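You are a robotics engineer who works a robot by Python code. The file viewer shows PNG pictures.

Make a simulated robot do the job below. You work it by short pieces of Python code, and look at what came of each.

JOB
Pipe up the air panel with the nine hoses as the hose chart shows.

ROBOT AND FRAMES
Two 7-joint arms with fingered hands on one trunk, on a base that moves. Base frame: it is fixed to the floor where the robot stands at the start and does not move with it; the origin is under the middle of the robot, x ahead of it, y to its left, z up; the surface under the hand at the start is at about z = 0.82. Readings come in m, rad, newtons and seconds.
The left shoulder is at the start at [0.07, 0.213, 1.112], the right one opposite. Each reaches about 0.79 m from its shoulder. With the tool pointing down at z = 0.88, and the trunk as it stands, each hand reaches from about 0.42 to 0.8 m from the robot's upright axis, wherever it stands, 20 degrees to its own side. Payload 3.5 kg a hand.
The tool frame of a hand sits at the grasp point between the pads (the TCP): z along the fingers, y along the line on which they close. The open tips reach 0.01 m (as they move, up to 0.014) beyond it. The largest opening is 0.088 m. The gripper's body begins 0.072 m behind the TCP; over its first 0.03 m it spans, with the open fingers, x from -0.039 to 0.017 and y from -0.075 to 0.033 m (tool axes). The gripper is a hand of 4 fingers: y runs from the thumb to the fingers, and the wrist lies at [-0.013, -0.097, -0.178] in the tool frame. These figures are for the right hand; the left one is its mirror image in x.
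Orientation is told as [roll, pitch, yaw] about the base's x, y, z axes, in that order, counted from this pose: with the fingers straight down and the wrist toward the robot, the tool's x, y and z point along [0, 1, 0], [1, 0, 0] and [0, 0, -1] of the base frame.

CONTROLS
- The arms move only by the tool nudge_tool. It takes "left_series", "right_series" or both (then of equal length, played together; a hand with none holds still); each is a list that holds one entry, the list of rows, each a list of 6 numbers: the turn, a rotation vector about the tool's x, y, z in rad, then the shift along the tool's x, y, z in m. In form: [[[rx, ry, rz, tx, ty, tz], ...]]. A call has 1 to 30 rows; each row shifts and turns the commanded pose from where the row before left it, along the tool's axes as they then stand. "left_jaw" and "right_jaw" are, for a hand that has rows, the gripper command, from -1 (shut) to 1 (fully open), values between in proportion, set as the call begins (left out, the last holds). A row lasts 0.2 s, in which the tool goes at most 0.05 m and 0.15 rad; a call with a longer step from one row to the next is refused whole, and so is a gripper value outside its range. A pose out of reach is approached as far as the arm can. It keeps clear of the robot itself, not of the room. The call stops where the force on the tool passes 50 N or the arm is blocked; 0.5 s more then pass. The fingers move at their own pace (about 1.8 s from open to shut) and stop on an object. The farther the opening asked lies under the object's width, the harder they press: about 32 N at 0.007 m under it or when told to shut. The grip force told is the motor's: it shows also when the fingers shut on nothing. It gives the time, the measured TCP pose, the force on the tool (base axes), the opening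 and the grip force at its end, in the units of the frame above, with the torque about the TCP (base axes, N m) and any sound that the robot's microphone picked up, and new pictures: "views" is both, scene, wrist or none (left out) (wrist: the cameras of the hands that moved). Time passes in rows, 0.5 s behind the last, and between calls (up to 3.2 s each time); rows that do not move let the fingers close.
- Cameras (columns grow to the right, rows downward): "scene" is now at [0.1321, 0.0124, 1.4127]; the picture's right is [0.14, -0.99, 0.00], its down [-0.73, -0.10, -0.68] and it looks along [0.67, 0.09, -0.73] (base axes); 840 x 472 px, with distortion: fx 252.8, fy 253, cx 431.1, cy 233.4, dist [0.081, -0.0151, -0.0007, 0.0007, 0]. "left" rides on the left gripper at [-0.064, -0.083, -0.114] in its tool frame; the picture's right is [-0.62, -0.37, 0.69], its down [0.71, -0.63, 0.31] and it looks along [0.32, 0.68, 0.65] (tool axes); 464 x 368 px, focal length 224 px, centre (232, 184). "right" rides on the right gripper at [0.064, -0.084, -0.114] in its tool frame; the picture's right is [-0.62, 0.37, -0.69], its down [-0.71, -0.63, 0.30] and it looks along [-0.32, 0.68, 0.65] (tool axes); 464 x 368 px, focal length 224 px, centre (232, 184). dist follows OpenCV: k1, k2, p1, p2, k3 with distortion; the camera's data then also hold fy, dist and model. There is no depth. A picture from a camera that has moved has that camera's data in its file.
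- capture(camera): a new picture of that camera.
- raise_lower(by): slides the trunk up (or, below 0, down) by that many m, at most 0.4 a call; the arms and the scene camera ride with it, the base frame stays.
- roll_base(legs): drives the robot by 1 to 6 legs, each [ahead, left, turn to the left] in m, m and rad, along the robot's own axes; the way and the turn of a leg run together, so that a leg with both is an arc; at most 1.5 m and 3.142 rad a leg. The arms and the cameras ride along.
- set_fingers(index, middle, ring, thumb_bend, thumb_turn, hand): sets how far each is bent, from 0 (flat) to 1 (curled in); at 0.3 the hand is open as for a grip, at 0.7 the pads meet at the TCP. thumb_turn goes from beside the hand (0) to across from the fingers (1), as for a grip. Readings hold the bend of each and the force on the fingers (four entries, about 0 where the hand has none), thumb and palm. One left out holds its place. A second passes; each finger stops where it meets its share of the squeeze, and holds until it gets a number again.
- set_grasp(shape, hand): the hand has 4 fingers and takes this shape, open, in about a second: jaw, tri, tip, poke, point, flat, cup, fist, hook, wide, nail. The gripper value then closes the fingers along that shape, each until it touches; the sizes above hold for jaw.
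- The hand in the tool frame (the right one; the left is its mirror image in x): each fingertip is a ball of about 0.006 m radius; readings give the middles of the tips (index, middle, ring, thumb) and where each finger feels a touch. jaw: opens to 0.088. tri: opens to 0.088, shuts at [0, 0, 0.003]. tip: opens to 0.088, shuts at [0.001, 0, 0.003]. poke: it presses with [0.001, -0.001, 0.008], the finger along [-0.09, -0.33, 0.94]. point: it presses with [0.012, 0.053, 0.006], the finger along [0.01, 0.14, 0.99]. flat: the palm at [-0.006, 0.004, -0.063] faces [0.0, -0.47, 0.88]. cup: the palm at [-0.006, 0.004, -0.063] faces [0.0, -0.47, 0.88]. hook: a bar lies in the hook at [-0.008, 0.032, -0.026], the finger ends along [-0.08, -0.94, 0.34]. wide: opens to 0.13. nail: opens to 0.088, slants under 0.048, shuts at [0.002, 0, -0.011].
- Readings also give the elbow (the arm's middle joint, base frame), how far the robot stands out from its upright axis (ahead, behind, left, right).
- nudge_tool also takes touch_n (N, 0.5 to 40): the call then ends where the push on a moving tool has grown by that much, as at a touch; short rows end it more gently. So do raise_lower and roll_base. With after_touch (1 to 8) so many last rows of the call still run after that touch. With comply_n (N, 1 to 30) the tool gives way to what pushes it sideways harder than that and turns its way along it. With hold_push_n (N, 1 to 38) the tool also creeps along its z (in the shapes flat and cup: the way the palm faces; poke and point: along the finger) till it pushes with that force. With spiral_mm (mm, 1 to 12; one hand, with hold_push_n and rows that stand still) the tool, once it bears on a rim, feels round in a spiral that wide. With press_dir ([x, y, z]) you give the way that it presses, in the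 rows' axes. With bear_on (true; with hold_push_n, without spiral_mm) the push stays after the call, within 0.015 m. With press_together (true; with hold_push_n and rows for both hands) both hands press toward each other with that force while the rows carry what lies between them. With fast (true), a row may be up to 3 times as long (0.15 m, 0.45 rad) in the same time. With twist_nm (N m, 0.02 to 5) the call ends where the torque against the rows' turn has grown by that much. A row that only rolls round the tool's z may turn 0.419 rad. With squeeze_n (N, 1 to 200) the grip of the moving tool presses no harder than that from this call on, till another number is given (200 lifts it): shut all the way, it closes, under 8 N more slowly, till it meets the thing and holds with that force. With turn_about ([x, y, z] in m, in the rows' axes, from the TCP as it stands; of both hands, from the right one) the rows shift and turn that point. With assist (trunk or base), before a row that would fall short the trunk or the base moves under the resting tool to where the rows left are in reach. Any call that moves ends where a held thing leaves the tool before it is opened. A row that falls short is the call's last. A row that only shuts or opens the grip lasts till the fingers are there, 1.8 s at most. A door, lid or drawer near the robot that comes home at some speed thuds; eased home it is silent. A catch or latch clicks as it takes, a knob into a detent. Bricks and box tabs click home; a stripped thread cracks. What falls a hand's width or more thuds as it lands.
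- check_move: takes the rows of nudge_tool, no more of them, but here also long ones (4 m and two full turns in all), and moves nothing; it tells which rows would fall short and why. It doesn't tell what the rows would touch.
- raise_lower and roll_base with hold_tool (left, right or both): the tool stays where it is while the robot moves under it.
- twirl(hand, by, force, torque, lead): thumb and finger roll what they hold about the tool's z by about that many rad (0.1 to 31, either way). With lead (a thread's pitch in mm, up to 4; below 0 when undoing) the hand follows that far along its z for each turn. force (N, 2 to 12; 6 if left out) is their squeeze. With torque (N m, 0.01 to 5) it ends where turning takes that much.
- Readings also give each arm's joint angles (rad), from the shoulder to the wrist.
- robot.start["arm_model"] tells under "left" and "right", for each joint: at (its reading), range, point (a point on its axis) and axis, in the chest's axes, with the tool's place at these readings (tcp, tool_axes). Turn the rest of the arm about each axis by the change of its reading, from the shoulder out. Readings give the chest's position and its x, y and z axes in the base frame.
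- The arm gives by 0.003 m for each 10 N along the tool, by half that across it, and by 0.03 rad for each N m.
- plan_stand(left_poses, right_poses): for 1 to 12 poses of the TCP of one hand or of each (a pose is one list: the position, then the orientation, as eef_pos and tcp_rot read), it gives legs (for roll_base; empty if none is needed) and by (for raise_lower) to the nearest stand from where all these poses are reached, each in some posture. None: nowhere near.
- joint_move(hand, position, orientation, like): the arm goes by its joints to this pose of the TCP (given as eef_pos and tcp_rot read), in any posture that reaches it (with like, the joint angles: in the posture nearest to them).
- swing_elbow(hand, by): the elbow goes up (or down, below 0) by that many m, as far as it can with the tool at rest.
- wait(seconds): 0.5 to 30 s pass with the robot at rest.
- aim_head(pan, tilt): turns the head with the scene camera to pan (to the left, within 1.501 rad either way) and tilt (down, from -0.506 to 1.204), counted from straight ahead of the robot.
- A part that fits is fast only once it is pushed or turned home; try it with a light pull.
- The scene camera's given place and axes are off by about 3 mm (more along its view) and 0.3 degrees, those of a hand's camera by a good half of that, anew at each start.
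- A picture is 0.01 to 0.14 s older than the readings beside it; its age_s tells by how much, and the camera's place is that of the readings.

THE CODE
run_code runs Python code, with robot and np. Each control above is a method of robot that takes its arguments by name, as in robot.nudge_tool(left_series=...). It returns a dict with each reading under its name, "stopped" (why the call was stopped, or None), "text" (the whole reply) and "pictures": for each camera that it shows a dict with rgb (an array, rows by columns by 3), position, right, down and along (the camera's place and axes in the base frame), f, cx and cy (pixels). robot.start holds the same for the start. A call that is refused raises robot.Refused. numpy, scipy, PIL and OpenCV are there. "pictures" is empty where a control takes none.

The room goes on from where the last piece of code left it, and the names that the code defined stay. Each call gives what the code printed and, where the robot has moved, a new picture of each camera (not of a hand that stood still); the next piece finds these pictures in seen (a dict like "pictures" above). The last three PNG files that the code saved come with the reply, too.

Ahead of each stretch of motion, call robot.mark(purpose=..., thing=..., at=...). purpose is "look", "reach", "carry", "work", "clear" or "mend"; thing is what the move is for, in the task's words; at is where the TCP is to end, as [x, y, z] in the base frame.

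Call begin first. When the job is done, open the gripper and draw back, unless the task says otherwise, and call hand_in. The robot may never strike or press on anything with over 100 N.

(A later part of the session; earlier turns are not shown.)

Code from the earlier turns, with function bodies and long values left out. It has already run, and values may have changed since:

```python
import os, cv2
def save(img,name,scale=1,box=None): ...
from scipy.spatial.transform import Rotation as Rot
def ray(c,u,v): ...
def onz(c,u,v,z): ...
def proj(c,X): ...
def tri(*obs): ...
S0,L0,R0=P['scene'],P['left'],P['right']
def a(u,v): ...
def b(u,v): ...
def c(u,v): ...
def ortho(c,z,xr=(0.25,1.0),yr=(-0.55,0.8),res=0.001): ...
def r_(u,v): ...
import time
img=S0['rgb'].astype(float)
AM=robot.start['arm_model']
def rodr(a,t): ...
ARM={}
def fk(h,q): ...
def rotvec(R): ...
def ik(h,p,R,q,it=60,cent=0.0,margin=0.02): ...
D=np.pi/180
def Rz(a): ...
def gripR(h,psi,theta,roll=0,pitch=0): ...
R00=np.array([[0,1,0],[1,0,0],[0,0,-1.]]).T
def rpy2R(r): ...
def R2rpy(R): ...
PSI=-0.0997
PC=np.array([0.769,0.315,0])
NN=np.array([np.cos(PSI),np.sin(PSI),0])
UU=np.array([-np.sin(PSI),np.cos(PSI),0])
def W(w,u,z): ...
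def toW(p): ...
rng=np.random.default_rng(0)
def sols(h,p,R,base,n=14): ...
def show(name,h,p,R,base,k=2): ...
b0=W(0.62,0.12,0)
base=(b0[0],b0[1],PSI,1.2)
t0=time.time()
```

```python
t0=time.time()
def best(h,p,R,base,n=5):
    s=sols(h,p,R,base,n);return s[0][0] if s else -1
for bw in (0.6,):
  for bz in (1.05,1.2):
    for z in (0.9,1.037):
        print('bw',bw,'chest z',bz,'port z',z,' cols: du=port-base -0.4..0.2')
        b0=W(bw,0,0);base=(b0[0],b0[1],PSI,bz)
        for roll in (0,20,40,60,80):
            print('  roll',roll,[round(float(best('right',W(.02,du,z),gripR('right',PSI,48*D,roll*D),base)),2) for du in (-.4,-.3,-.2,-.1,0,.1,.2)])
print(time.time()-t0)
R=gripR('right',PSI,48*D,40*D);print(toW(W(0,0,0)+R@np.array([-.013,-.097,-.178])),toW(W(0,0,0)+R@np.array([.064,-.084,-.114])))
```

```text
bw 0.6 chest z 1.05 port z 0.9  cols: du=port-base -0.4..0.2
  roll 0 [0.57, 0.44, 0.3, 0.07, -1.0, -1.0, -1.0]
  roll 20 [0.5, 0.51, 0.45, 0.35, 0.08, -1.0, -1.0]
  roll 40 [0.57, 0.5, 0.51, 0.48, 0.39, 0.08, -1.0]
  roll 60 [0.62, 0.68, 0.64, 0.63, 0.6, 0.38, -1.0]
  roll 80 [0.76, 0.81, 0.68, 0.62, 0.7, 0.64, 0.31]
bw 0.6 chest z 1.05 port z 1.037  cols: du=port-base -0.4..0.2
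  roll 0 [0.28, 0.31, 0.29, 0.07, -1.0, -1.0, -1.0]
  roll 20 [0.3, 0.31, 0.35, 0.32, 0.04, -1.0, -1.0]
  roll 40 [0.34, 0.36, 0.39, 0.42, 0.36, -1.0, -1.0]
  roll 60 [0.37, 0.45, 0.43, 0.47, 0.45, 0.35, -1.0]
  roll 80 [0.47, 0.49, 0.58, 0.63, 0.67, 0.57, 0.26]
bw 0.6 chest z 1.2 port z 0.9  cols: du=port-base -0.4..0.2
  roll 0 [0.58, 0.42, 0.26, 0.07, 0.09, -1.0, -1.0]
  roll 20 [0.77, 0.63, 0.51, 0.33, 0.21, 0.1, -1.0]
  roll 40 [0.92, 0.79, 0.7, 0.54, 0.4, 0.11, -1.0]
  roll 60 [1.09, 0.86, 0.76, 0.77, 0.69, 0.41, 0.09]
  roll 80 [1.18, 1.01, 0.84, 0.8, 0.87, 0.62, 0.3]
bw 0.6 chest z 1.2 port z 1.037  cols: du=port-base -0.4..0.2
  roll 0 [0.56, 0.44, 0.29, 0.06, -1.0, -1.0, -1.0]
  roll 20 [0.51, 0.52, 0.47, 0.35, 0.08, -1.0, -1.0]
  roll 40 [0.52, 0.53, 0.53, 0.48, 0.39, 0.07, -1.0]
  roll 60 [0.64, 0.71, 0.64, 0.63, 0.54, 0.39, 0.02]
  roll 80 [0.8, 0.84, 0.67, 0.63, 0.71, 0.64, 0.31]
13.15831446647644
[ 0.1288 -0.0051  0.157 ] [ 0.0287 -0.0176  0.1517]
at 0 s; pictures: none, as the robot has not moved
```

```python
b0=W(0.60,0.12,0);print(b0)
for bz in (1.11,1.2):
  base=(b0[0],b0[1],PSI,bz);print('--',bz)
  for nm,h,p,psi,th,roll in [('Y1L','right',W(.077,.075,.833),90,50,0),('RL','right',W(.053,-.043,.833),90,65,0),('B1L','right',W(.025,.123,.833),90,50,25),('B2L','right',W(.13,.309,.833),90,50,0),('pull','right',W(.15,.3,.92),45,50,30),
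   ('P1','right',W(.02,.2,.9),0,50,60),('P2','right',W(.02,.15,.9),0,50,55),('P4','right',W(.02,.05,.9),0,50,45),
   ('tail','left',W(.08,-.1,.833),-90,50,0),('T1','left',W(.02,.2,1.037),0,50,-45),('T4','left',W(.02,.05,1.037),0,50,-60)]:
    show(nm,h,p,gripR(h,PSI+psi*D,th*D,roll*D),base,1)
```

```text
[0.1839 0.4941 0.    ]
-- 1.11
Y1L right m0.63 [ 1.29  0.81  1.53  1.88  0.43  0.43 -0.62] elb [ 0.32 -0.29  1.05] j5 [ 0.19 -0.11  1.  ]
RL right m0.70 [ 1.59  0.94  1.26  1.82  0.55  0.29 -0.69] elb [ 0.34 -0.32  1.11] j5 [ 0.18 -0.17  1.04]
B1L right m0.78 [ 1.59  0.38  1.26  1.28  0.65 -0.17 -0.2 ] elb [ 0.25 -0.18  1.11] j5 [ 0.09 -0.03  1.05]
B2L right m0.49 [ 1.28  0.09  1.52  1.63  0.61  0.82 -0.31] elb [ 0.25 -0.09  1.03] j5 [0.22 0.13 1.  ]
pull right m0.15 [ 2.03 -0.25  1.24  1.63  1.06  0.17  1.52] elb [0.28 0.01 1.23] j5 [0.28 0.21 1.15]
P1 right m0.47 [1.78 0.07 1.28 1.47 0.98 0.27 1.94] elb [ 0.24 -0.09  1.16] j5 [0.16 0.12 1.11]
P2 right m0.52 [1.89 0.14 1.13 1.58 0.94 0.2  1.97] elb [ 0.25 -0.11  1.19] j5 [0.17 0.09 1.12]
P4 right m0.62 [2.1  0.22 0.83 1.75 0.83 0.13 1.96] elb [ 0.27 -0.14  1.24] j5 [0.17 0.03 1.13]
tail left m0.38 [ 1.19 -0.03  1.67  1.32  0.55  0.72 -0.58] elb [0.26 0.3  1.01] j5 [0.18 0.09 1.  ]
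T1 left m0.53 [ 2.4   0.27  0.89  1.73  0.93 -0.2   1.89] elb [0.32 0.39 1.31] j5 [0.19 0.22 1.25]
T4 left m0.48 [ 2.17  0.08  1.21  1.49  0.98 -0.11  2.05] elb [0.28 0.33 1.27] j5 [0.19 0.13 1.24]
-- 1.2
Y1L right m0.82 [ 1.62  0.47  0.6   1.69 -0.25  0.4  -0.37] elb [ 0.26 -0.21  1.19] j5 [ 0.19 -0.1   1.01]
RL right m0.86 [ 1.27  0.88  1.37  1.66  0.37  0.32 -0.9 ] elb [ 0.33 -0.3   1.13] j5 [ 0.18 -0.17  1.04]
B1L right m0.72 [ 1.27  0.32  1.52  1.04  0.72 -0.06 -0.53] elb [ 0.26 -0.16  1.11] j5 [ 0.08 -0.03  1.05]
B2L right m0.50 [ 0.97  0.1   1.54  1.45  0.21  0.79 -0.83] elb [ 0.29 -0.09  1.03] j5 [0.23 0.12 0.98]
pull right m0.21 [ 0.56 -0.19  2.05  1.63 -0.44  1.61 -1.24] elb [ 0.37 -0.01  0.97] j5 [0.29 0.18 1.04]
P1 right m0.47 [1.52 0.07 1.29 1.36 0.88 0.44 1.75] elb [ 0.24 -0.09  1.18] j5 [0.15 0.11 1.11]
P2 right m0.55 [1.61 0.15 1.19 1.47 0.89 0.41 1.8 ] elb [ 0.24 -0.11  1.2 ] j5 [0.15 0.08 1.12]
P4 right m0.64 [1.81 0.24 0.89 1.65 0.83 0.33 1.85] elb [ 0.24 -0.14  1.25] j5 [0.16 0.02 1.13]
tail left m0.34 [ 1.   -0.07  1.6   1.12  0.26  0.63 -0.86] elb [0.29 0.28 1.04] j5 [0.19 0.09 0.99]
T1 left m0.62 [2.23 0.26 0.83 1.78 0.84 0.02 1.95] elb [0.29 0.39 1.36] j5 [0.18 0.22 1.26]
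T4 left m0.49 [1.96 0.09 1.2  1.54 0.94 0.12 2.03] elb [0.25 0.33 1.3 ] j5 [0.17 0.13 1.25]
at 0 s; pictures: none, as the robot has not moved
```

```python
ST=dict(robot.start)
def upd(r):
    global ST
    ST={**ST,**{k:v for k,v in r.items()}}
    return r
def goto(x,y,hd):
    x0,y0,h0=ST['robot x, y, heading'];dh=hd-h0
    v=Rz(-(h0+dh/2))@np.array([x-x0,y-y0,0]);k=1 if abs(dh)<1e-6 else (dh/2)/np.sin(dh/2)
    return upd(robot.roll_base(legs=[[float(v[0]*k),float(v[1]*k),float(dh)]]))
robot.mark(purpose='reach',thing='hoses in front of the air panel',at=[0.68,0.38,1.286])
r=goto(b0[0],b0[1],PSI);print(r['text'])
S1a=r['pictures']['scene']
r=upd(robot.aim_head(pan=-0.1,tilt=0.8));print(r['head pan, tilt'])
S1=r['pictures']['scene']
L1=robot.capture(camera='left')['pictures']['left'];R1=robot.capture(camera='right')['pictures']['right']
save(S1['rgb'],'a.png',3,(230,90,680,400));save(R1['rgb'],'b.png',3);save(L1['rgb'],'c.png',3)
```

```text
time: 3.7
left_eef_pos: [0.6613, 0.8001, 1.2827]
left_tcp_rot: [-0.001, 0.003, -0.092]
left_contact_force: [-1.0, -0.2, 0.3]
left_wrist_torque: [0.01, -0.01, -0.02]
left_width: 0.0879
left_grip_force: 0.1
left_shape: jaw
left_bend: [0.3, 0.3, 0.3, 0.3, 0.97]
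left_finger forces: [0.0, 0.1, 0.1, 0.0, 0.0, 0.1]
left_fingertips: [[-0.0046, 0.0492, 0.002], [0.0094, 0.049, 0.0027], [0.0235, 0.0493, -0.0003], [-0.0002, -0.0502, 0.0009]]
left_joint angles: [2.964, -0.077, -0.915, 1.33, -1.21, -0.855, 0.414]
left_elbow: [0.3399, 0.7033, 1.3979]
right_eef_pos: [0.681, 0.3923, 1.2863]
right_tcp_rot: [0.0, 0.001, -0.093]
right_contact_force: [-0.3, -0.2, -0.8]
right_wrist_torque: [-0.05, -0.04, -0.03]
right_width: 0.0875
right_grip_force: 0.1
right_shape: jaw
right_bend: [0.3, 0.3, 0.3, 0.3, 0.97]
right_finger forces: [0.0, 0.1, 0.1, 0.0, 0.1, 0.1]
right_fingertips: [[0.0051, 0.0496, 0.0021], [-0.0091, 0.05, 0.0031], [-0.0222, 0.0497, 0.0007], [0.0, -0.0504, 0.0005]]
right_joint angles: [2.904, -0.063, 0.632, 1.148, 0.909, -1.004, -0.353]
right_elbow: [0.3242, 0.3121, 1.3907]
trunk travel left (down, up): [-0.675, 0.165]
robot x, y, heading: [0.1797, 0.5034, -0.096]
stands out: [0.57, 0.265, 0.426, 0.272]
chest position: [0.1848, 0.5054, 1.1117]
chest axes: [[0.9956, -0.0936, -0.0026], [0.0936, 0.9956, -0.0014], [0.0027, 0.0012, 1.0]]
head pan, tilt: [0.141, 0.822]
[-0.099, 0.799]
at 5 s; pictures: scene, right, left, a.png, b.png, c.png
```

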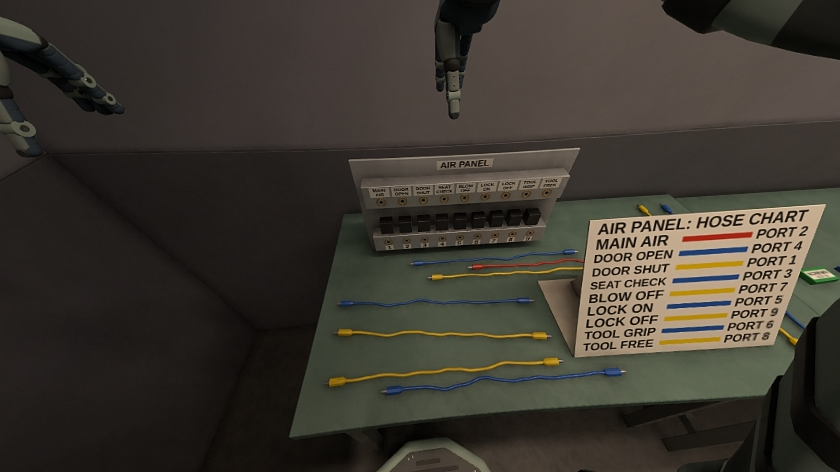

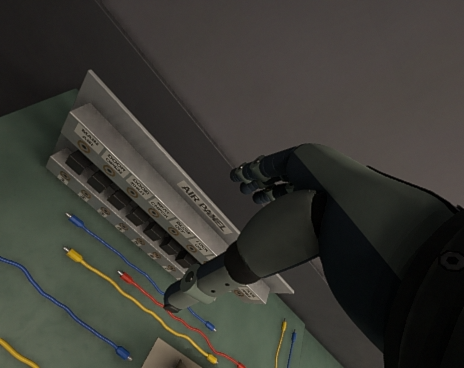

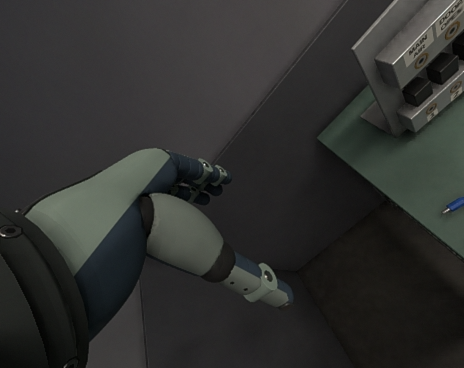

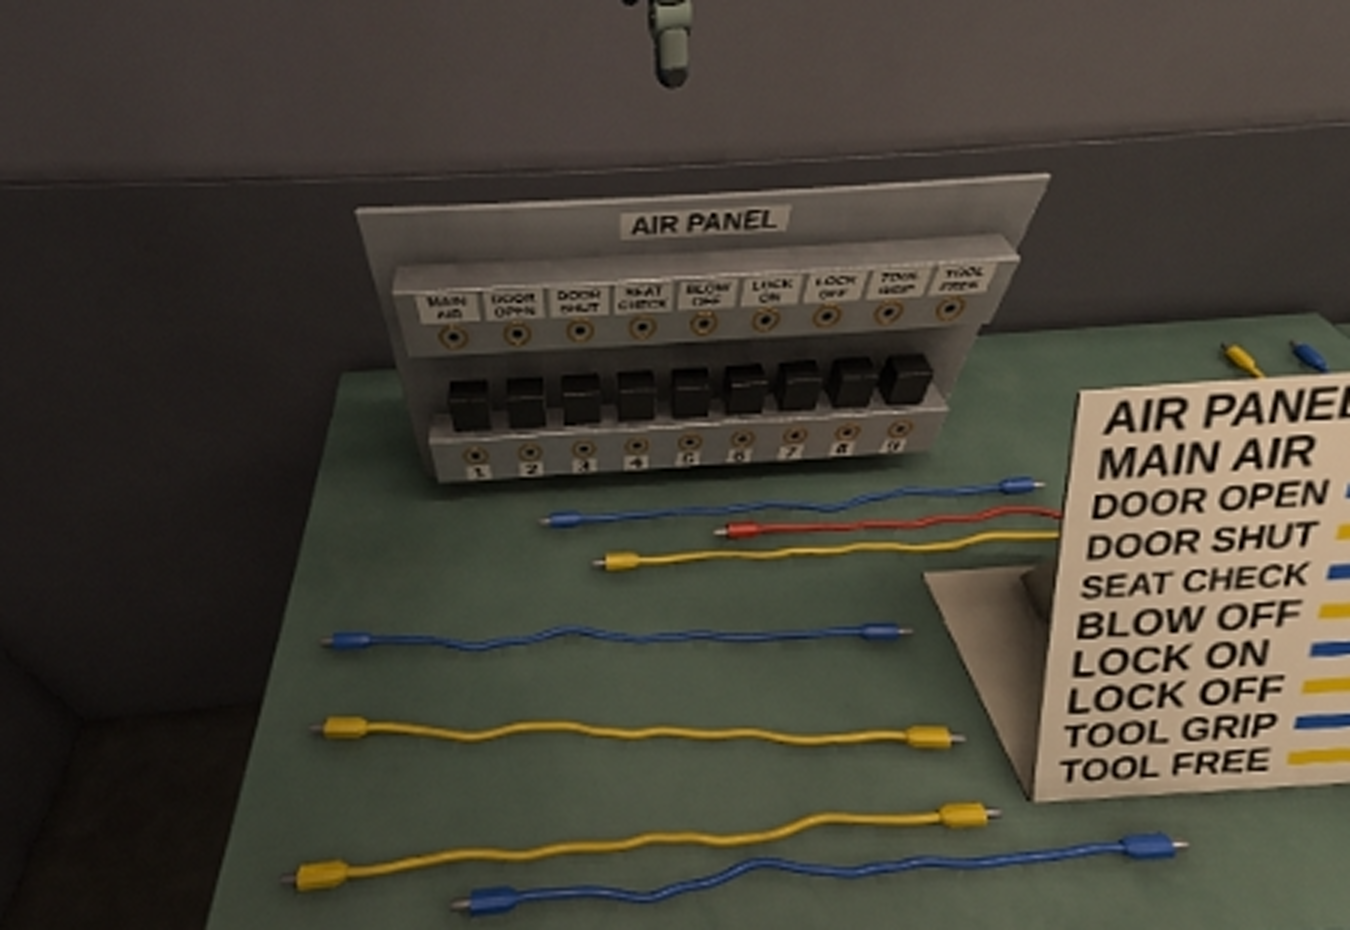

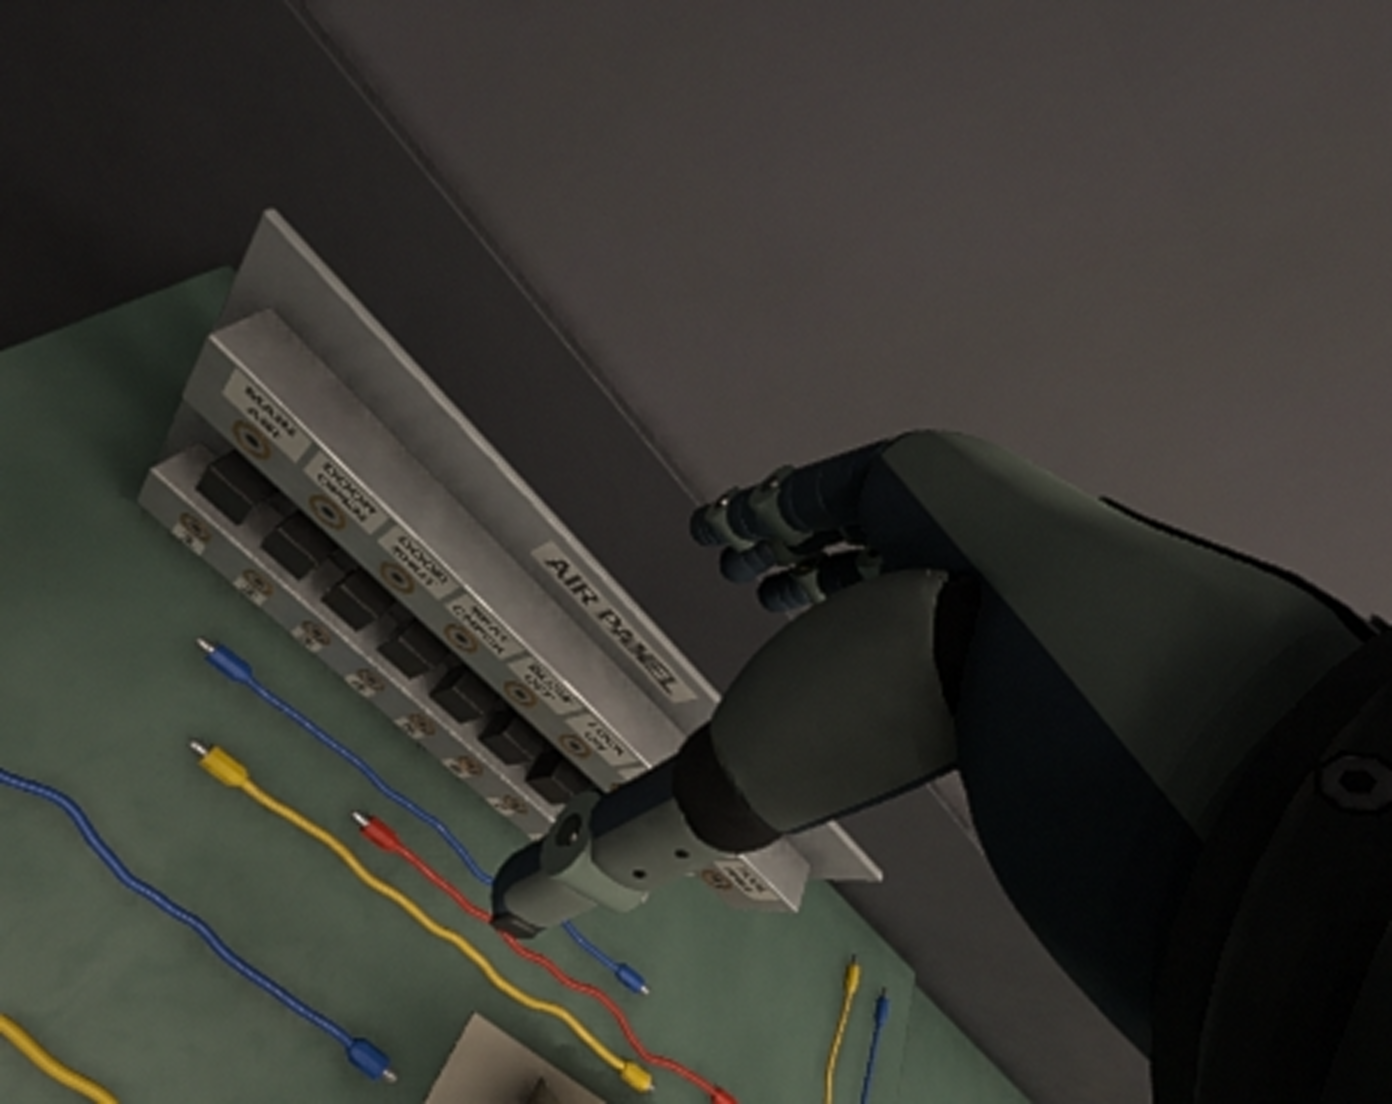

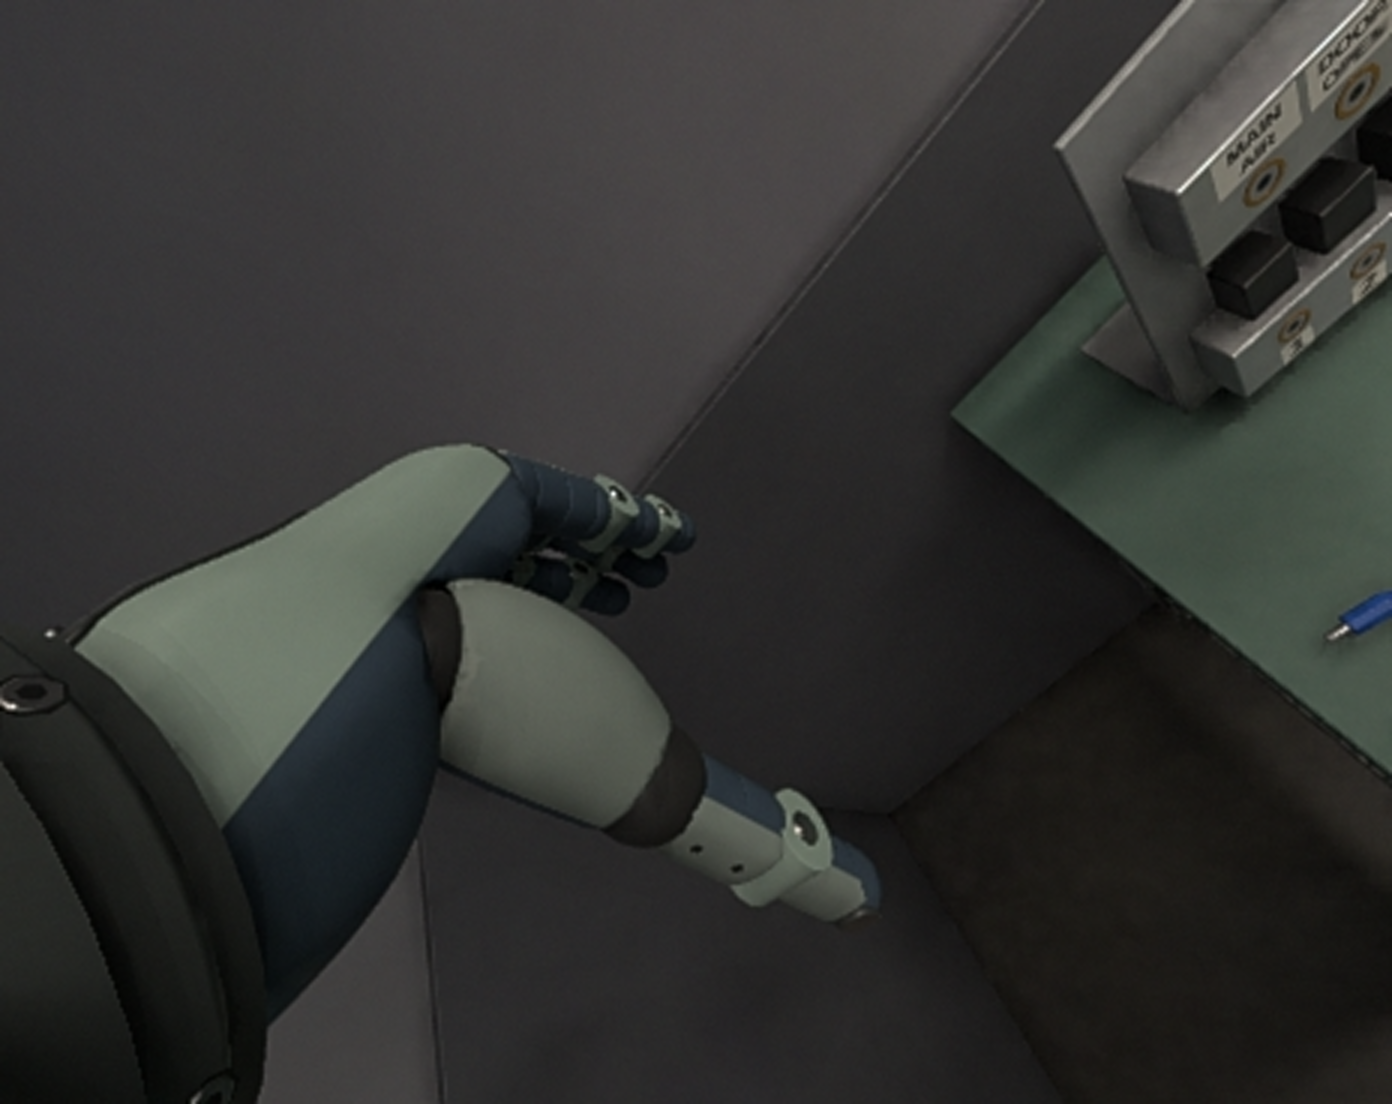

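```python
from scipy.optimize import least_squares
def px(k,u,v,box=(0,0)): return (box[0]+(u+.5)/k-.5,box[1]+(v+.5)/k-.5)
OBS=[] # (camname,cam,pointname,u,v,weight)
def add(cn,cam,k,box,d,w=1):
    for n,(u,v) in d.items(): OBS.append((cn,cam,n,*px(k,u,v,box),w))
add('scene',S0,4,(170,80),dict(T1=(508,236),T2=(570,245),T3=(632,256),T4=(695,265),T5=(760,274),T6=(824,285),T7=(891,294),T8=(958,303),T9=(1027,313),P1=(577,394),P2=(630,403),P3=(685,413),P4=(740,423),P5=(797,432),P6=(854,442),P7=(911,451)))
add('left',L0,3,(0,0),dict(T3=(709,491),T4=(750,450),T5=(793,406),T6=(839,359),T7=(889,307),T8=(944,253),T9=(1003,192),P1=(740,605),P2=(773,575),P3=(808,544),P4=(845,510),P5=(884,474),P6=(926,436),P7=(971,395),P8=(1018,352),P9=(1069,305)))
add('right',R0,3,(0,0),dict(T6=(191,38),T7=(254,118),T8=(314,194),T9=(371,266),P4=(38,60),P5=(96,128),P6=(151,193),P7=(204,255),P8=(254,314),P9=(302,370)))
add('scene',S1,3,(230,90),dict(T1=(453,337),T2=(517,334),T3=(580,330),T4=(642,327),T5=(704,324),T6=(766,320),T7=(827,316),T8=(888,312),T9=(950,308),P1=(475,456),P2=(530,452),P3=(584,449),P4=(637,446),P5=(690,442),P6=(742,439),P7=(795,435),P8=(847,432),P9=(899,429)))
add('right',R1,3,(0,0),dict(T1=(252,441),T2=(327,512),T3=(397,577),T4=(460,638),T5=(519,693),T6=(574,745),T9=(715,879),P1=(195,524),P2=(258,580),P3=(316,631)))
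add('left',L1,3,(0,0),dict(T1=(1263,182),T2=(1356,91),P1=(1294,325),P2=(1367,260)))
def corr(cam,e):
    M=np.stack([cam['right'],cam['down'],cam['along']],1).astype(float)
    U_,_,V_=np.linalg.svd(M);M=U_@V_
    M2=M@Rot.from_rotvec(e[3:]).as_matrix()
    return {**cam,'position':np.array(cam['position'])+M@e[:3],'right':M2[:,0],'down':M2[:,1],'along':M2[:,2]}
def portpos(g,n):
    x,y,psi,pitch,zt,zb,dw=g;k=int(n[1]);nn=np.array([np.cos(psi),np.sin(psi),0]);uu=np.array([-np.sin(psi),np.cos(psi),0])
    return np.array([x,y,0])+uu*(5-k)*pitch+(np.array([0,0,zt]) if n[0]=='T' else np.array([0,0,zb])-dw*nn)
CE={k:np.zeros(6) for k in ('scene','left','right')}
def BA(verbose=True):
    global G,CE
    cams=[]
    for o in OBS:
        if not any(o[1] is c_ for c_ in cams):cams.append(o[1])
    idx=[[i for i,c_ in enumerate(cams) if c_ is o[1]][0] for o in OBS]
    names={i:o[0] for i,o in zip(idx,OBS)}
    def f(x):
        g=x[:7];E={k:x[7+6*i:13+6*i] for i,k in enumerate(CE)};F=x[25:].reshape(-1,6)
        cc=[corr(c_,E[names[i]]+F[i]) for i,c_ in enumerate(cams)]
        res=[(proj(cc[i],portpos(g,o[2]))[0]-o[3:5])*o[5]/0.35 for i,o in zip(idx,OBS)]
        pri=[E['scene']/np.r_[.003,.003,.004,[.005]*3],E['left']/np.r_[[.0018]*3,[.003]*3],E['right']/np.r_[[.0018]*3,[.003]*3],(F/np.r_[[.0004]*3,[.001]*3]).ravel()]
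        return np.concatenate(res+pri)
    x0=np.r_[G,CE['scene'],CE['left'],CE['right'],np.zeros(6*len(cams))]
    s=least_squares(f,x0,x_scale=0.001,method='lm');x=s.x
    G=x[:7];CE={k:x[7+6*i:13+6*i] for i,k in enumerate(CE)}
    if verbose:
        C=np.linalg.inv(s.jac.T@s.jac)
        print('G',G,'sd',np.sqrt(np.diag(C))[:7]);print(CE);print('rms px',np.sqrt(np.mean(s.fun[:2*len(OBS)]**2))*0.35);print(np.abs(x[25:].reshape(-1,6)).max(0))
G=np.array([0.769,0.315,-0.1,0.05,1.037,0.9,0.0]);BA()
```

```text
G [ 0.7766  0.3162 -0.1069  0.05    1.0289  0.8884 -0.0002] sd [0.0013 0.0013 0.0016 0.0001 0.0015 0.0017 0.0004]
{'scene': array([-0.0018,  0.002 ,  0.0017, -0.0063, -0.0029,  0.0003]), 'left': array([ 0.0002,  0.0014, -0.0018,  0.0013, -0.002 ,  0.0012]), 'right': array([ 0.0013, -0.0008,  0.0016, -0.004 ,  0.0035, -0.0038])}
rms px 0.18733266374548743
[0.0001 0.0001 0.0002 0.0004 0.0007 0.0004]
at 5 s; pictures: none, as the robot has not moved
```

```python
def setW():
    global PSI,PC,NN,UU
    PSI=G[2];PC=np.array([G[0],G[1],0]);NN=np.array([np.cos(PSI),np.sin(PSI),0]);UU=np.array([-np.sin(PSI),np.cos(PSI),0])
setW()
def C(cam,n): return corr(cam,CE[n])
s0,s1,l0,l1,r0,r1=C(S0,'scene'),C(S1,'scene'),C(L0,'left'),C(L1,'left'),C(R0,'right'),C(R1,'right')
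def A0(u,v):return (s0,*px(4,u,v,(170,80)))
def B0(u,v):return (s0,*px(4,u,v,(380,160)))
def A1(u,v):return (s1,*px(3,u,v,(230,90)))
def K(cam,u,v):return (cam,*px(3,u,v))
for n,o in dict(Y1L=[A0(683,540),K(l0,899,606),A1(621,561),K(r1,224,765)],RL=[A0(831,544),K(l0,986,506),A1(744,530),K(r1,379,832),K(r0,44,256)],B1L=[A0(664,491),K(l0,838,599),A1(565,520),K(r1,229,662)],
  B2R=[A0(890,667),K(l0,1175,523),A1(880,631),K(r1,368,1059)],B1R=[A1(1018,486),K(r1,629,977)],B2L=[A0(386,538),A1(350,640)],Y2L=[A0(323,601),A1(345,727)],Y2R=[A0(851,765),A1(929,737),K(l0,1283,607)],
  YnL=[A0(221,701),K(l0,828,963),A1(321,876)],YnR=[A0(823,832),A1(964,815)],BnL=[A0(341,765),K(l0,950,941),A1(492,901)],BnR=[A0(981,909),A1(1150,846)],
  foot=[A1(923,574),K(l0,1195,427),K(r1,474,1013)],chTL=[A1(1079,391),K(l0,1146,239),K(r0,122,276),A0(948,374)],chBL=[A1(1032,801),A0(907,844)],chTR=[B0(956,165),K(r0,701,914)],
  tabFL=[A0(47,778),K(l0,811,1092)],tabBL=[A1(340,373),K(l1,951,413)],panTL=[A1(356,208),K(r1,269,209),K(l1,1058,146),A0(412,73)],
  manTop=[A1(394,291),K(r1,211,339),K(l1,1178,192)],manLowTop=[A1(431,447),K(r1,152,469),K(l1,1234,354)],manLowBot=[A1(438,482),K(r1,138,497),K(l1,1246,394)],
  Yfar=[A1(1240,358),K(r1,852,977),K(r0,662,685)],Bfar=[A1(1307,355),K(r1,882,1008)]).items():
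    X,e=tri(*o);print(n,X,toW(X),max(e))
for n,uv in dict(Y1R=(636,1076),RR=(724,1100)).items(): print(n,toW(onz(*K(r1,*uv),0.828)))
save(R1['rgb'],'a.png',10,(50,200,150,300));save(S1['rgb'],'b.png',10,(315,355,425,410))
```

```text
Y1L [0.6987 0.398  0.8297] [0.0862 0.0731 0.8297] 0.0019
RL [0.7111 0.278  0.829 ] [ 0.0611 -0.0449  0.829 ] 0.0017
B1L [0.7565 0.4408 0.8268] [0.0333 0.1218 0.8268] 0.0016
B2R [0.5898 0.1981 0.8286] [ 0.1732 -0.1374  0.8286] 0.001
B1R [ 0.7153 -0.0039  0.8243] [ 0.0268 -0.3248  0.8243] 0.0
B2L [0.6678 0.636  0.8262] [0.1423 0.3064 0.8262] 0.0003
Y2L [0.5908 0.6347 0.8327] [0.2188 0.2969 0.8327] 0.0004
Y2R [0.5016 0.2028 0.8291] [ 0.2614 -0.1421  0.8291] 0.0007
YnL [0.4957 0.6459 0.83  ] [0.3145 0.2979 0.83  ] 0.0018
YnR [0.4477 0.2059 0.8306] [ 0.3153 -0.1448  0.8306] 0.0002
BnL [0.4575 0.5358 0.8295] [0.3407 0.1844 0.8295] 0.0016
BnR [0.4101 0.095  0.8301] [ 0.3408 -0.259   0.8301] 0.0005
foot [0.6386 0.1329 0.8227] [ 0.1176 -0.1969  0.8227] 0.0015
chTL [0.5992 0.1368 1.0838] [ 0.1572 -0.1972  1.0838] 0.0008
chBL [0.4496 0.1515 0.825 ] [ 0.3076 -0.1986  0.825 ] 0.0002
chTR [ 0.5592 -0.283   1.0834] [ 0.1523 -0.6189  1.0834] 0.0003
tabFL [0.4323 0.73   0.8127] [0.3865 0.3748 0.8127] 0.0006
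tabBL [1.0185 0.66   0.823 ] [-0.2038  0.3677  0.823 ] 0.0012
panTL [0.8434 0.5689 1.1187] [-0.0394  0.2584  1.1187] 0.0014
manTop [0.8037 0.5521 1.0718] [-0.0018  0.2375  1.0718] 0.0016
manLowTop [0.8049 0.5522 0.9048] [-0.003   0.2377  0.9048] 0.0025
manLowBot [0.8045 0.5537 0.8542] [-0.0024  0.2392  0.8542] 0.0011
Yfar [ 0.8379 -0.3371  0.8279] [-0.1306 -0.643   0.8279] 0.0021
Bfar [ 0.8298 -0.4107  0.827 ] [-0.1304 -0.717   0.827 ] 0.0017
Y1R [ 0.087  -0.3729  0.828 ]
RR [ 0.0595 -0.4894  0.828 ]
at 5 s; pictures: a.png, b.png
```

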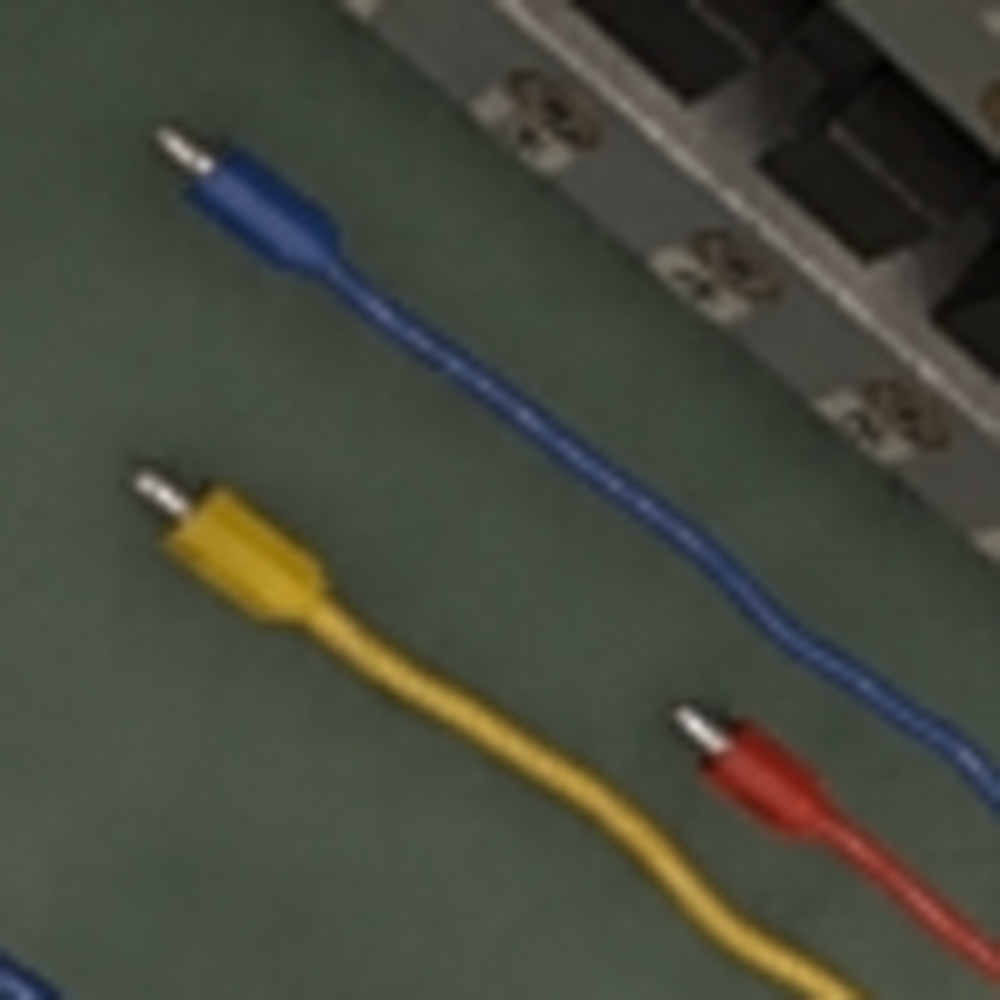

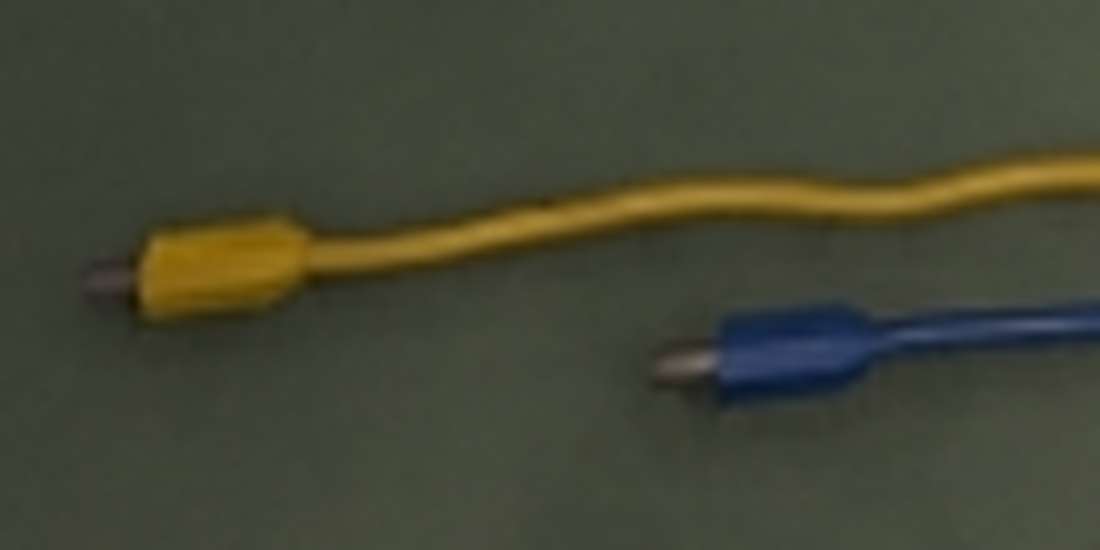

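```python
from scipy.interpolate import CubicSpline, PchipInterpolator
from scipy.spatial.transform import RotationSpline, Slerp
def pose(h): return np.array(ST[h+'_eef_pos']),rpy2R(ST[h+'_tcp_rot'])
def mkpath(start,wps,v=0.04,wv=0.125,nmin=2,ease=True):
    Ps=[start[0]]+[np.array(w[0],float) for w in wps];Rs=[start[1]]+[w[1] for w in wps]
    seg=[max(np.linalg.norm(Ps[i+1]-Ps[i])/v,np.linalg.norm(rotvec(Rs[i].T@Rs[i+1]))/wv,1e-3) for i in range(len(wps))]
    t=np.r_[0,np.cumsum(seg)]
    fp=PchipInterpolator(t,np.array(Ps)) if len(wps)>1 else (lambda s:Ps[0]+np.outer(s/t[-1],Ps[1]-Ps[0]))
    fr=Slerp(t,Rot.from_matrix(np.array(Rs)))
    s=np.linspace(0,t[-1],600);s[-1]=t[-1];pp=fp(s);rr=fr(s)
    d=np.maximum(np.linalg.norm(np.diff(pp,axis=0),axis=1)/v,(rr[:-1].inv()*rr[1:]).magnitude()/wv);L=np.r_[0,np.cumsum(d+1e-9)]
    n=max(nmin,int(np.ceil(L[-1]+(1.2 if ease else 0))))
    wgt=np.ones(n)
    if ease and n>=3: wgt[0]=0.55;wgt[-1]=0.35
    if ease and n>=5: wgt[-2]=0.8
    while True:
        if L[-1]/wgt.sum()<=1.12: break
        wgt=np.insert(wgt,len(wgt)//2,1.0)
    ss=np.clip(np.interp(np.cumsum(wgt)/wgt.sum()*L[-1],L,s),0,t[-1])
    return list(zip(fp(ss),fr(ss).as_matrix()))
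def rows_of(start,path):
    p,R=start;rows=[]
    for p2,R2 in path:
        rows.append([float(x) for x in np.r_[rotvec(R.T@R2),R.T@(p2-p)]]);p,R=p2,R2
    return rows
def chest(): return np.array(ST['chest position']),np.array(ST['chest axes']).T
CH=[(0.3076,0.82),(0.155,1.084)]
def chartdist(X):
    w,u,z=toW(X);a_=np.array(CH[0]);b_=np.array(CH[1]);t=np.clip((np.array([w,z])-a_)@(b_-a_)/((b_-a_)@(b_-a_)),0,1)
    return np.hypot(np.linalg.norm(np.array([w,z])-a_-t*(b_-a_)),u-np.clip(u,-0.619,-0.197))
def armpts(h,q,ch=None):
    o,Rc=ch or chest();p,R,pts,axs=fk(h,q);pts=pts@Rc.T+o;p=Rc@p+o;R=Rc@R
    cam=p+R@np.array([0.064 if h=='right' else -0.064,-0.084,-0.114])
    return p,R,pts,cam
def clear(h,q,ch=None):
    p,R,pts,cam=armpts(h,q,ch);ch_=[pts[1],pts[3],pts[4],pts[5],p]
    return [round(min(chartdist(a_+(b_-a_)*t) for t in np.linspace(0,1,12)),3) for a_,b_ in zip(ch_[:-1],ch_[1:])]+[round(chartdist(cam),3)]
def sim(h,path,q=None,every=3,ch=None):
    o,Rc=ch or chest();q=np.array(ST[h+'_joint angles']) if q is None else q;lim=ARM[h]['lim']
    for i,(p,R) in enumerate(path):
        q,e,_=ik(h,Rc.T@(p-o),Rc.T@R,q,30)
        if every and (i%every==every-1 or i==len(path)-1): print(i,np.round(q,2),'e%.3f'%e,'m%.2f'%np.min(np.minimum(q-lim[:,0],lim[:,1]-q)),'elb',np.round(toW(armpts(h,q,ch)[2][3]),2),'chart',[float(x) for x in clear(h,q,ch)])
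    return q
def chk(h,path,start=None):
    r=robot.check_move(**{h+'_series':[rows_of(start or pose(h),path)]});print(r['text'][:900]);return r
def status(h,tgt=None):
    p,R=pose(h);s='%s W%s F%s w%.4f grip%.1f stop=%s'%(h,toW(p),ST[h+'_contact_force'],ST[h+'_width'],ST[h+'_grip_force'],ST['stopped'])
    if tgt is not None: s+=' err %s %.3f'%(np.round((toW(p)-toW(tgt[0]))*1000,1),np.linalg.norm(rotvec(R.T@tgt[1])))
    q=np.array(ST[h+'_joint angles']);print(s,'\n   q',np.round(q,2),'elb',np.round(toW(np.array(ST[h+'_elbow'])),2),'chart',[float(x) for x in clear(h,q)],'chestz',ST['chest position'][2])
    for k in ST.get('text','').split('\n'):
        if any(x in k.lower() for x in ('sound','heard','click','thud','spiral','short','slid','left the')): print('   >>',k)
def run(h,path,jaw=None,**kw):
    rows=rows_of(pose(h),path)
    for i in range(0,len(rows),30):
        a_={h+'_series':[rows[i:i+30]]}
        if jaw is not None: a_[h+'_jaw']=float(jaw)
        r=upd(robot.nudge_tool(**a_,**kw))
        if r['stopped']: break
    status(h,path[-1]);return r
def move(h,wps,jaw=None,v=0.04,wv=0.125,nmin=2,ease=True,**kw): return run(h,mkpath(pose(h),wps,v,wv,nmin,ease),jaw,**kw)
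def J(op): return op/0.044-1
Rg=gripR('right',PSI+90*D,50*D)
path=mkpath(pose('right'),[(W(0.10,0.06,0.93),Rg)]);print(len(path));q=sim('right',path);chk('right',path)
sim('right',mkpath(path[-1],[(W(0.086,0.073,0.83),Rg)]),q)
```

```text
11
2 [ 2.8   0.27  0.87  1.62  0.86 -0.56 -0.08] e0.000 m0.17 elb [ 0.42 -0.15  1.38] chart [0.363, 0.38, 0.358, 0.288, 0.383]
5 [ 2.6   0.52  0.87  1.96  0.68 -0.15  0.08] e0.000 m0.36 elb [ 0.38 -0.21  1.33] chart [0.33, 0.274, 0.242, 0.231, 0.304]
8 [ 2.3   0.69  0.78  2.1   0.38  0.21 -0.04] e0.000 m0.42 elb [ 0.34 -0.26  1.26] chart [0.255, 0.152, 0.148, 0.153, 0.247]
10 [ 2.14  0.74  0.74  2.08  0.22  0.29 -0.16] e0.000 m0.43 elb [ 0.33 -0.27  1.22] chart [0.221, 0.111, 0.112, 0.135, 0.233]
every row is in reach
right fingertips at the last pose, as now bent (base frame): [[0.732, 0.384, 0.932], [0.732, 0.374, 0.922], [0.731, 0.361, 0.916], [0.633, 0.39, 0.93]]
2 [ 1.86  0.65  0.72  1.93  0.01  0.38 -0.31] e0.000 m0.58 elb [ 0.29 -0.25  1.16] chart [0.16, 0.074, 0.094, 0.148, 0.248]
3 [ 1.83  0.63  0.71  1.9  -0.02  0.38 -0.33] e0.000 m0.61 elb [ 0.29 -0.24  1.15] chart [0.152, 0.071, 0.095, 0.151, 0.251]
at 5 s; pictures: scene
```

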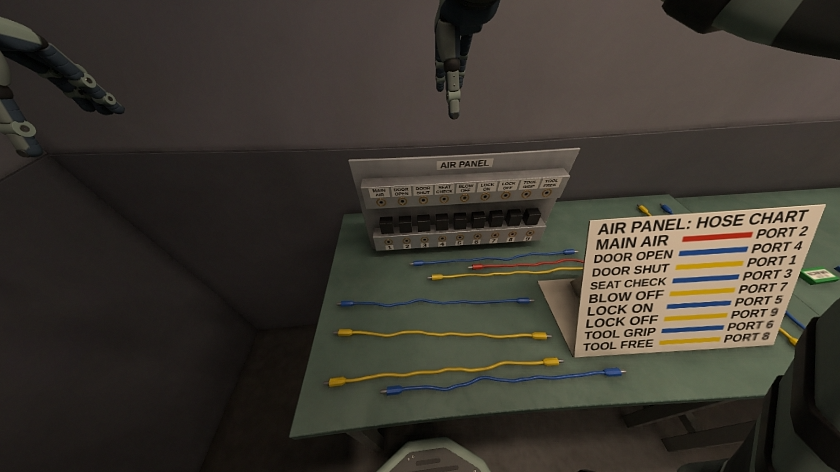

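```python
def manifold(h,p,R,q,ch=None,step=0.12,n=40):
    o,Rc=ch or chest();pc=Rc.T@(p-o);Rl=Rc.T@R;lim=ARM[h]['lim']
    q,e,_=ik(h,pc,Rl,q,100)
    if e>1e-3: return []
    out=[q]
    for sg in (1,-1):
        qq=q.copy();prev=None
        for k in range(n):
            pp,RR,pts,axs=fk(h,qq);Jm=np.vstack([np.cross(axs,pp-pts).T,0.2*axs.T]);nv=np.linalg.svd(Jm)[2][-1]
            if prev is None: nv*=sg*np.sign(nv[2])
            elif nv@prev<0: nv=-nv
            prev=nv;q2,e,_=ik(h,pc,Rl,qq+step*nv,20)
            if e>1e-3 or np.linalg.norm(q2-qq)<0.3*step: break
            qq=q2;out=out+[qq] if sg==1 else [qq]+out
    return out
def marg(h,q): lim=ARM[h]['lim'];return np.min(np.minimum(q-lim[:,0],lim[:,1]-q))
def showman(h,p,R,q,dz=0,ev=4,ch=None):
    o,Rc=ch or chest();ch=(o+np.array([0,0,dz]),Rc)
    for qq in manifold(h,p,R,q,ch)[::ev]: print('  ',np.round(qq,2),'m%.2f'%marg(h,qq),'elb',np.round(toW(armpts(h,qq,ch)[2][3]),2),[float(x) for x in clear(h,qq,ch)])
qg=np.array([1.83,0.63,0.71,1.9,-0.02,0.38,-0.33])
for dz in (0,0.1):
    print('Y1L',dz);showman('right',W(.086,.073,.83),Rg,qg,dz)
    print('RL',dz);showman('right',W(.061,-.045,.83),gripR('right',PSI+90*D,70*D),qg,dz)
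```

```text
Y1L 0
   [ 2.   -0.38 -0.43  1.84 -0.99  0.65  0.41] m0.02 elb [0.28 0.01 1.2 ] [0.27, 0.114, 0.114, 0.151, 0.251]
   [ 2.06 -0.14 -0.18  1.86 -0.78  0.54  0.24] m0.26 elb [ 0.27 -0.05  1.22] [0.234, 0.107, 0.107, 0.151, 0.251]
   [ 2.06  0.12  0.08  1.88 -0.54  0.46  0.06] m0.52 elb [ 0.27 -0.12  1.22] [0.196, 0.101, 0.102, 0.151, 0.251]
   [ 2.    0.37  0.34  1.9  -0.3   0.4  -0.12] m0.62 elb [ 0.27 -0.18  1.2 ] [0.168, 0.088, 0.098, 0.151, 0.251]
   [ 1.87  0.59  0.63  1.9  -0.07  0.38 -0.29] m0.61 elb [ 0.29 -0.23  1.16] [0.154, 0.074, 0.096, 0.151, 0.251]
   [ 1.68  0.74  0.95  1.9   0.13  0.39 -0.44] m0.61 elb [ 0.3  -0.27  1.12] [0.145, 0.064, 0.093, 0.151, 0.251]
   [ 1.44  0.82  1.3   1.9   0.31  0.41 -0.56] m0.62 elb [ 0.32 -0.28  1.08] [0.137, 0.056, 0.091, 0.151, 0.251]
   [ 1.18  0.84  1.65  1.89  0.47  0.44 -0.68] m0.63 elb [ 0.33 -0.29  1.03] [0.128, 0.051, 0.088, 0.151, 0.251]
   [ 0.93  0.8   2.    1.88  0.63  0.48 -0.8 ] m0.57 elb [ 0.35 -0.28  0.99] [0.12, 0.048, 0.086, 0.151, 0.251]
   [ 0.71  0.7   2.34  1.86  0.8   0.55 -0.93] m0.22 elb [ 0.37 -0.26  0.94] [0.112, 0.046, 0.083, 0.151, 0.251]
RL 0
   [ 1.99 -0.38 -0.7   1.79 -0.93  0.48  0.36] m0.02 elb [0.27 0.01 1.21] [0.266, 0.066, 0.066, 0.09, 0.187]
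   [ 2.1  -0.19 -0.43  1.82 -0.72  0.38  0.21] m0.21 elb [ 0.27 -0.04  1.24] [0.249, 0.061, 0.061, 0.09, 0.187]
   [ 2.17  0.05 -0.17  1.84 -0.46  0.3   0.04] m0.45 elb [ 0.28 -0.11  1.26] [0.231, 0.058, 0.058, 0.09, 0.187]
   [ 2.18  0.3   0.08  1.85 -0.2   0.26 -0.14] m0.66 elb [ 0.29 -0.17  1.25] [0.216, 0.055, 0.055, 0.09, 0.187]
   [ 2.12  0.54  0.35  1.85  0.06  0.25 -0.31] m0.66 elb [ 0.3  -0.23  1.22] [0.204, 0.053, 0.053, 0.09, 0.187]
   [ 1.99  0.74  0.65  1.85  0.29  0.27 -0.47] m0.67 elb [ 0.32 -0.27  1.18] [0.191, 0.046, 0.05, 0.09, 0.187]
   [ 1.79  0.87  0.99  1.84  0.49  0.31 -0.6 ] m0.68 elb [ 0.33 -0.3   1.14] [0.18, 0.041, 0.046, 0.09, 0.187]
   [ 1.55  0.94  1.34  1.82  0.66  0.36 -0.71] m0.69 elb [ 0.34 -0.31  1.1 ] [0.168, 0.035, 0.042, 0.09, 0.187]
   [ 1.3   0.95  1.7   1.81  0.8   0.41 -0.82] m0.66 elb [ 0.35 -0.31  1.06] [0.156, 0.03, 0.038, 0.09, 0.187]
   [ 1.05  0.91  2.06  1.79  0.95  0.49 -0.92] m0.50 elb [ 0.35 -0.3   1.02] [0.142, 0.024, 0.033, 0.09, 0.187]
   [ 0.83  0.81  2.41  1.76  1.11  0.58 -1.03] m0.15 elb [ 0.36 -0.29  0.98] [0.126, 0.018, 0.027, 0.09, 0.187]
Y1L 0.1
   [ 1.67 -0.38 -0.5   1.59 -0.89  0.78  0.49] m0.02 elb [0.26 0.01 1.21] [0.268, 0.121, 0.121, 0.151, 0.251]
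   [ 1.72 -0.19 -0.25  1.61 -0.8   0.66  0.28] m0.21 elb [ 0.25 -0.04  1.23] [0.235, 0.11, 0.11, 0.151, 0.251]
   [ 1.73  0.06  0.02  1.63 -0.65  0.54  0.04] m0.46 elb [ 0.24 -0.1   1.23] [0.197, 0.101, 0.101, 0.151, 0.251]
   [ 1.68  0.29  0.3   1.65 -0.47  0.44 -0.19] m0.69 elb [ 0.25 -0.16  1.22] [0.168, 0.089, 0.096, 0.151, 0.251]
   [ 1.57  0.5   0.6   1.66 -0.29  0.39 -0.41] m0.85 elb [ 0.27 -0.21  1.19] [0.155, 0.077, 0.094, 0.151, 0.251]
   [ 1.4   0.64  0.92  1.67 -0.11  0.36 -0.6 ] m0.85 elb [ 0.29 -0.24  1.15] [0.154, 0.07, 0.092, 0.151, 0.251]
   [ 1.18  0.73  1.27  1.67  0.05  0.36 -0.78] m0.84 elb [ 0.32 -0.26  1.11] [0.157, 0.066, 0.091, 0.151, 0.251]
   [ 0.95  0.75  1.62  1.66  0.21  0.37 -0.95] m0.85 elb [ 0.34 -0.27  1.08] [0.16, 0.065, 0.089, 0.151, 0.251]
   [ 0.72  0.72  1.97  1.66  0.35  0.4  -1.11] m0.59 elb [ 0.37 -0.26  1.04] [0.164, 0.066, 0.088, 0.151, 0.251]
   [ 0.51  0.62  2.32  1.65  0.5   0.46 -1.3 ] m0.25 elb [ 0.4  -0.24  1.  ] [0.167, 0.069, 0.086, 0.151, 0.251]
RL 0.1
   [ 1.68 -0.38 -0.74  1.6  -0.82  0.64  0.48] m0.02 elb [0.26 0.01 1.22] [0.266, 0.075, 0.075, 0.09, 0.187]
   [ 1.79 -0.18 -0.44  1.62 -0.67  0.52  0.26] m0.22 elb [ 0.25 -0.04  1.25] [0.245, 0.064, 0.064, 0.09, 0.187]
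   [ 1.86  0.05 -0.16  1.64 -0.49  0.42  0.03] m0.45 elb [ 0.25 -0.1   1.27] [0.225, 0.056, 0.056, 0.09, 0.187]
   [ 1.86  0.29  0.11  1.65 -0.28  0.36 -0.2 ] m0.69 elb [ 0.26 -0.17  1.26] [0.209, 0.051, 0.051, 0.09, 0.187]
   [ 1.79  0.52  0.4   1.66 -0.08  0.33 -0.42] m0.85 elb [ 0.28 -0.22  1.24] [0.199, 0.047, 0.048, 0.09, 0.187]
   [ 1.65  0.7   0.71  1.66  0.11  0.33 -0.62] m0.85 elb [ 0.3  -0.26  1.21] [0.19, 0.042, 0.045, 0.09, 0.187]
   [ 1.46  0.82  1.06  1.65  0.28  0.36 -0.8 ] m0.86 elb [ 0.32 -0.28  1.17] [0.187, 0.037, 0.041, 0.09, 0.187]
   [ 1.23  0.88  1.42  1.64  0.42  0.4  -0.95] m0.87 elb [ 0.34 -0.29  1.14] [0.185, 0.033, 0.037, 0.09, 0.187]
   [ 0.98  0.88  1.78  1.63  0.54  0.45 -1.1 ] m0.79 elb [ 0.36 -0.29  1.1 ] [0.183, 0.029, 0.033, 0.09, 0.187]
   [ 0.75  0.82  2.14  1.62  0.66  0.52 -1.26] m0.43 elb [ 0.38 -0.29  1.06] [0.18, 0.026, 0.028, 0.09, 0.187]
   [ 0.55  0.71  2.49  1.6   0.78  0.61 -1.43] m0.08 elb [ 0.39 -0.26  1.02] [0.176, 0.023, 0.023, 0.09, 0.187]
at 5 s; pictures: none, as the robot has not moved
```

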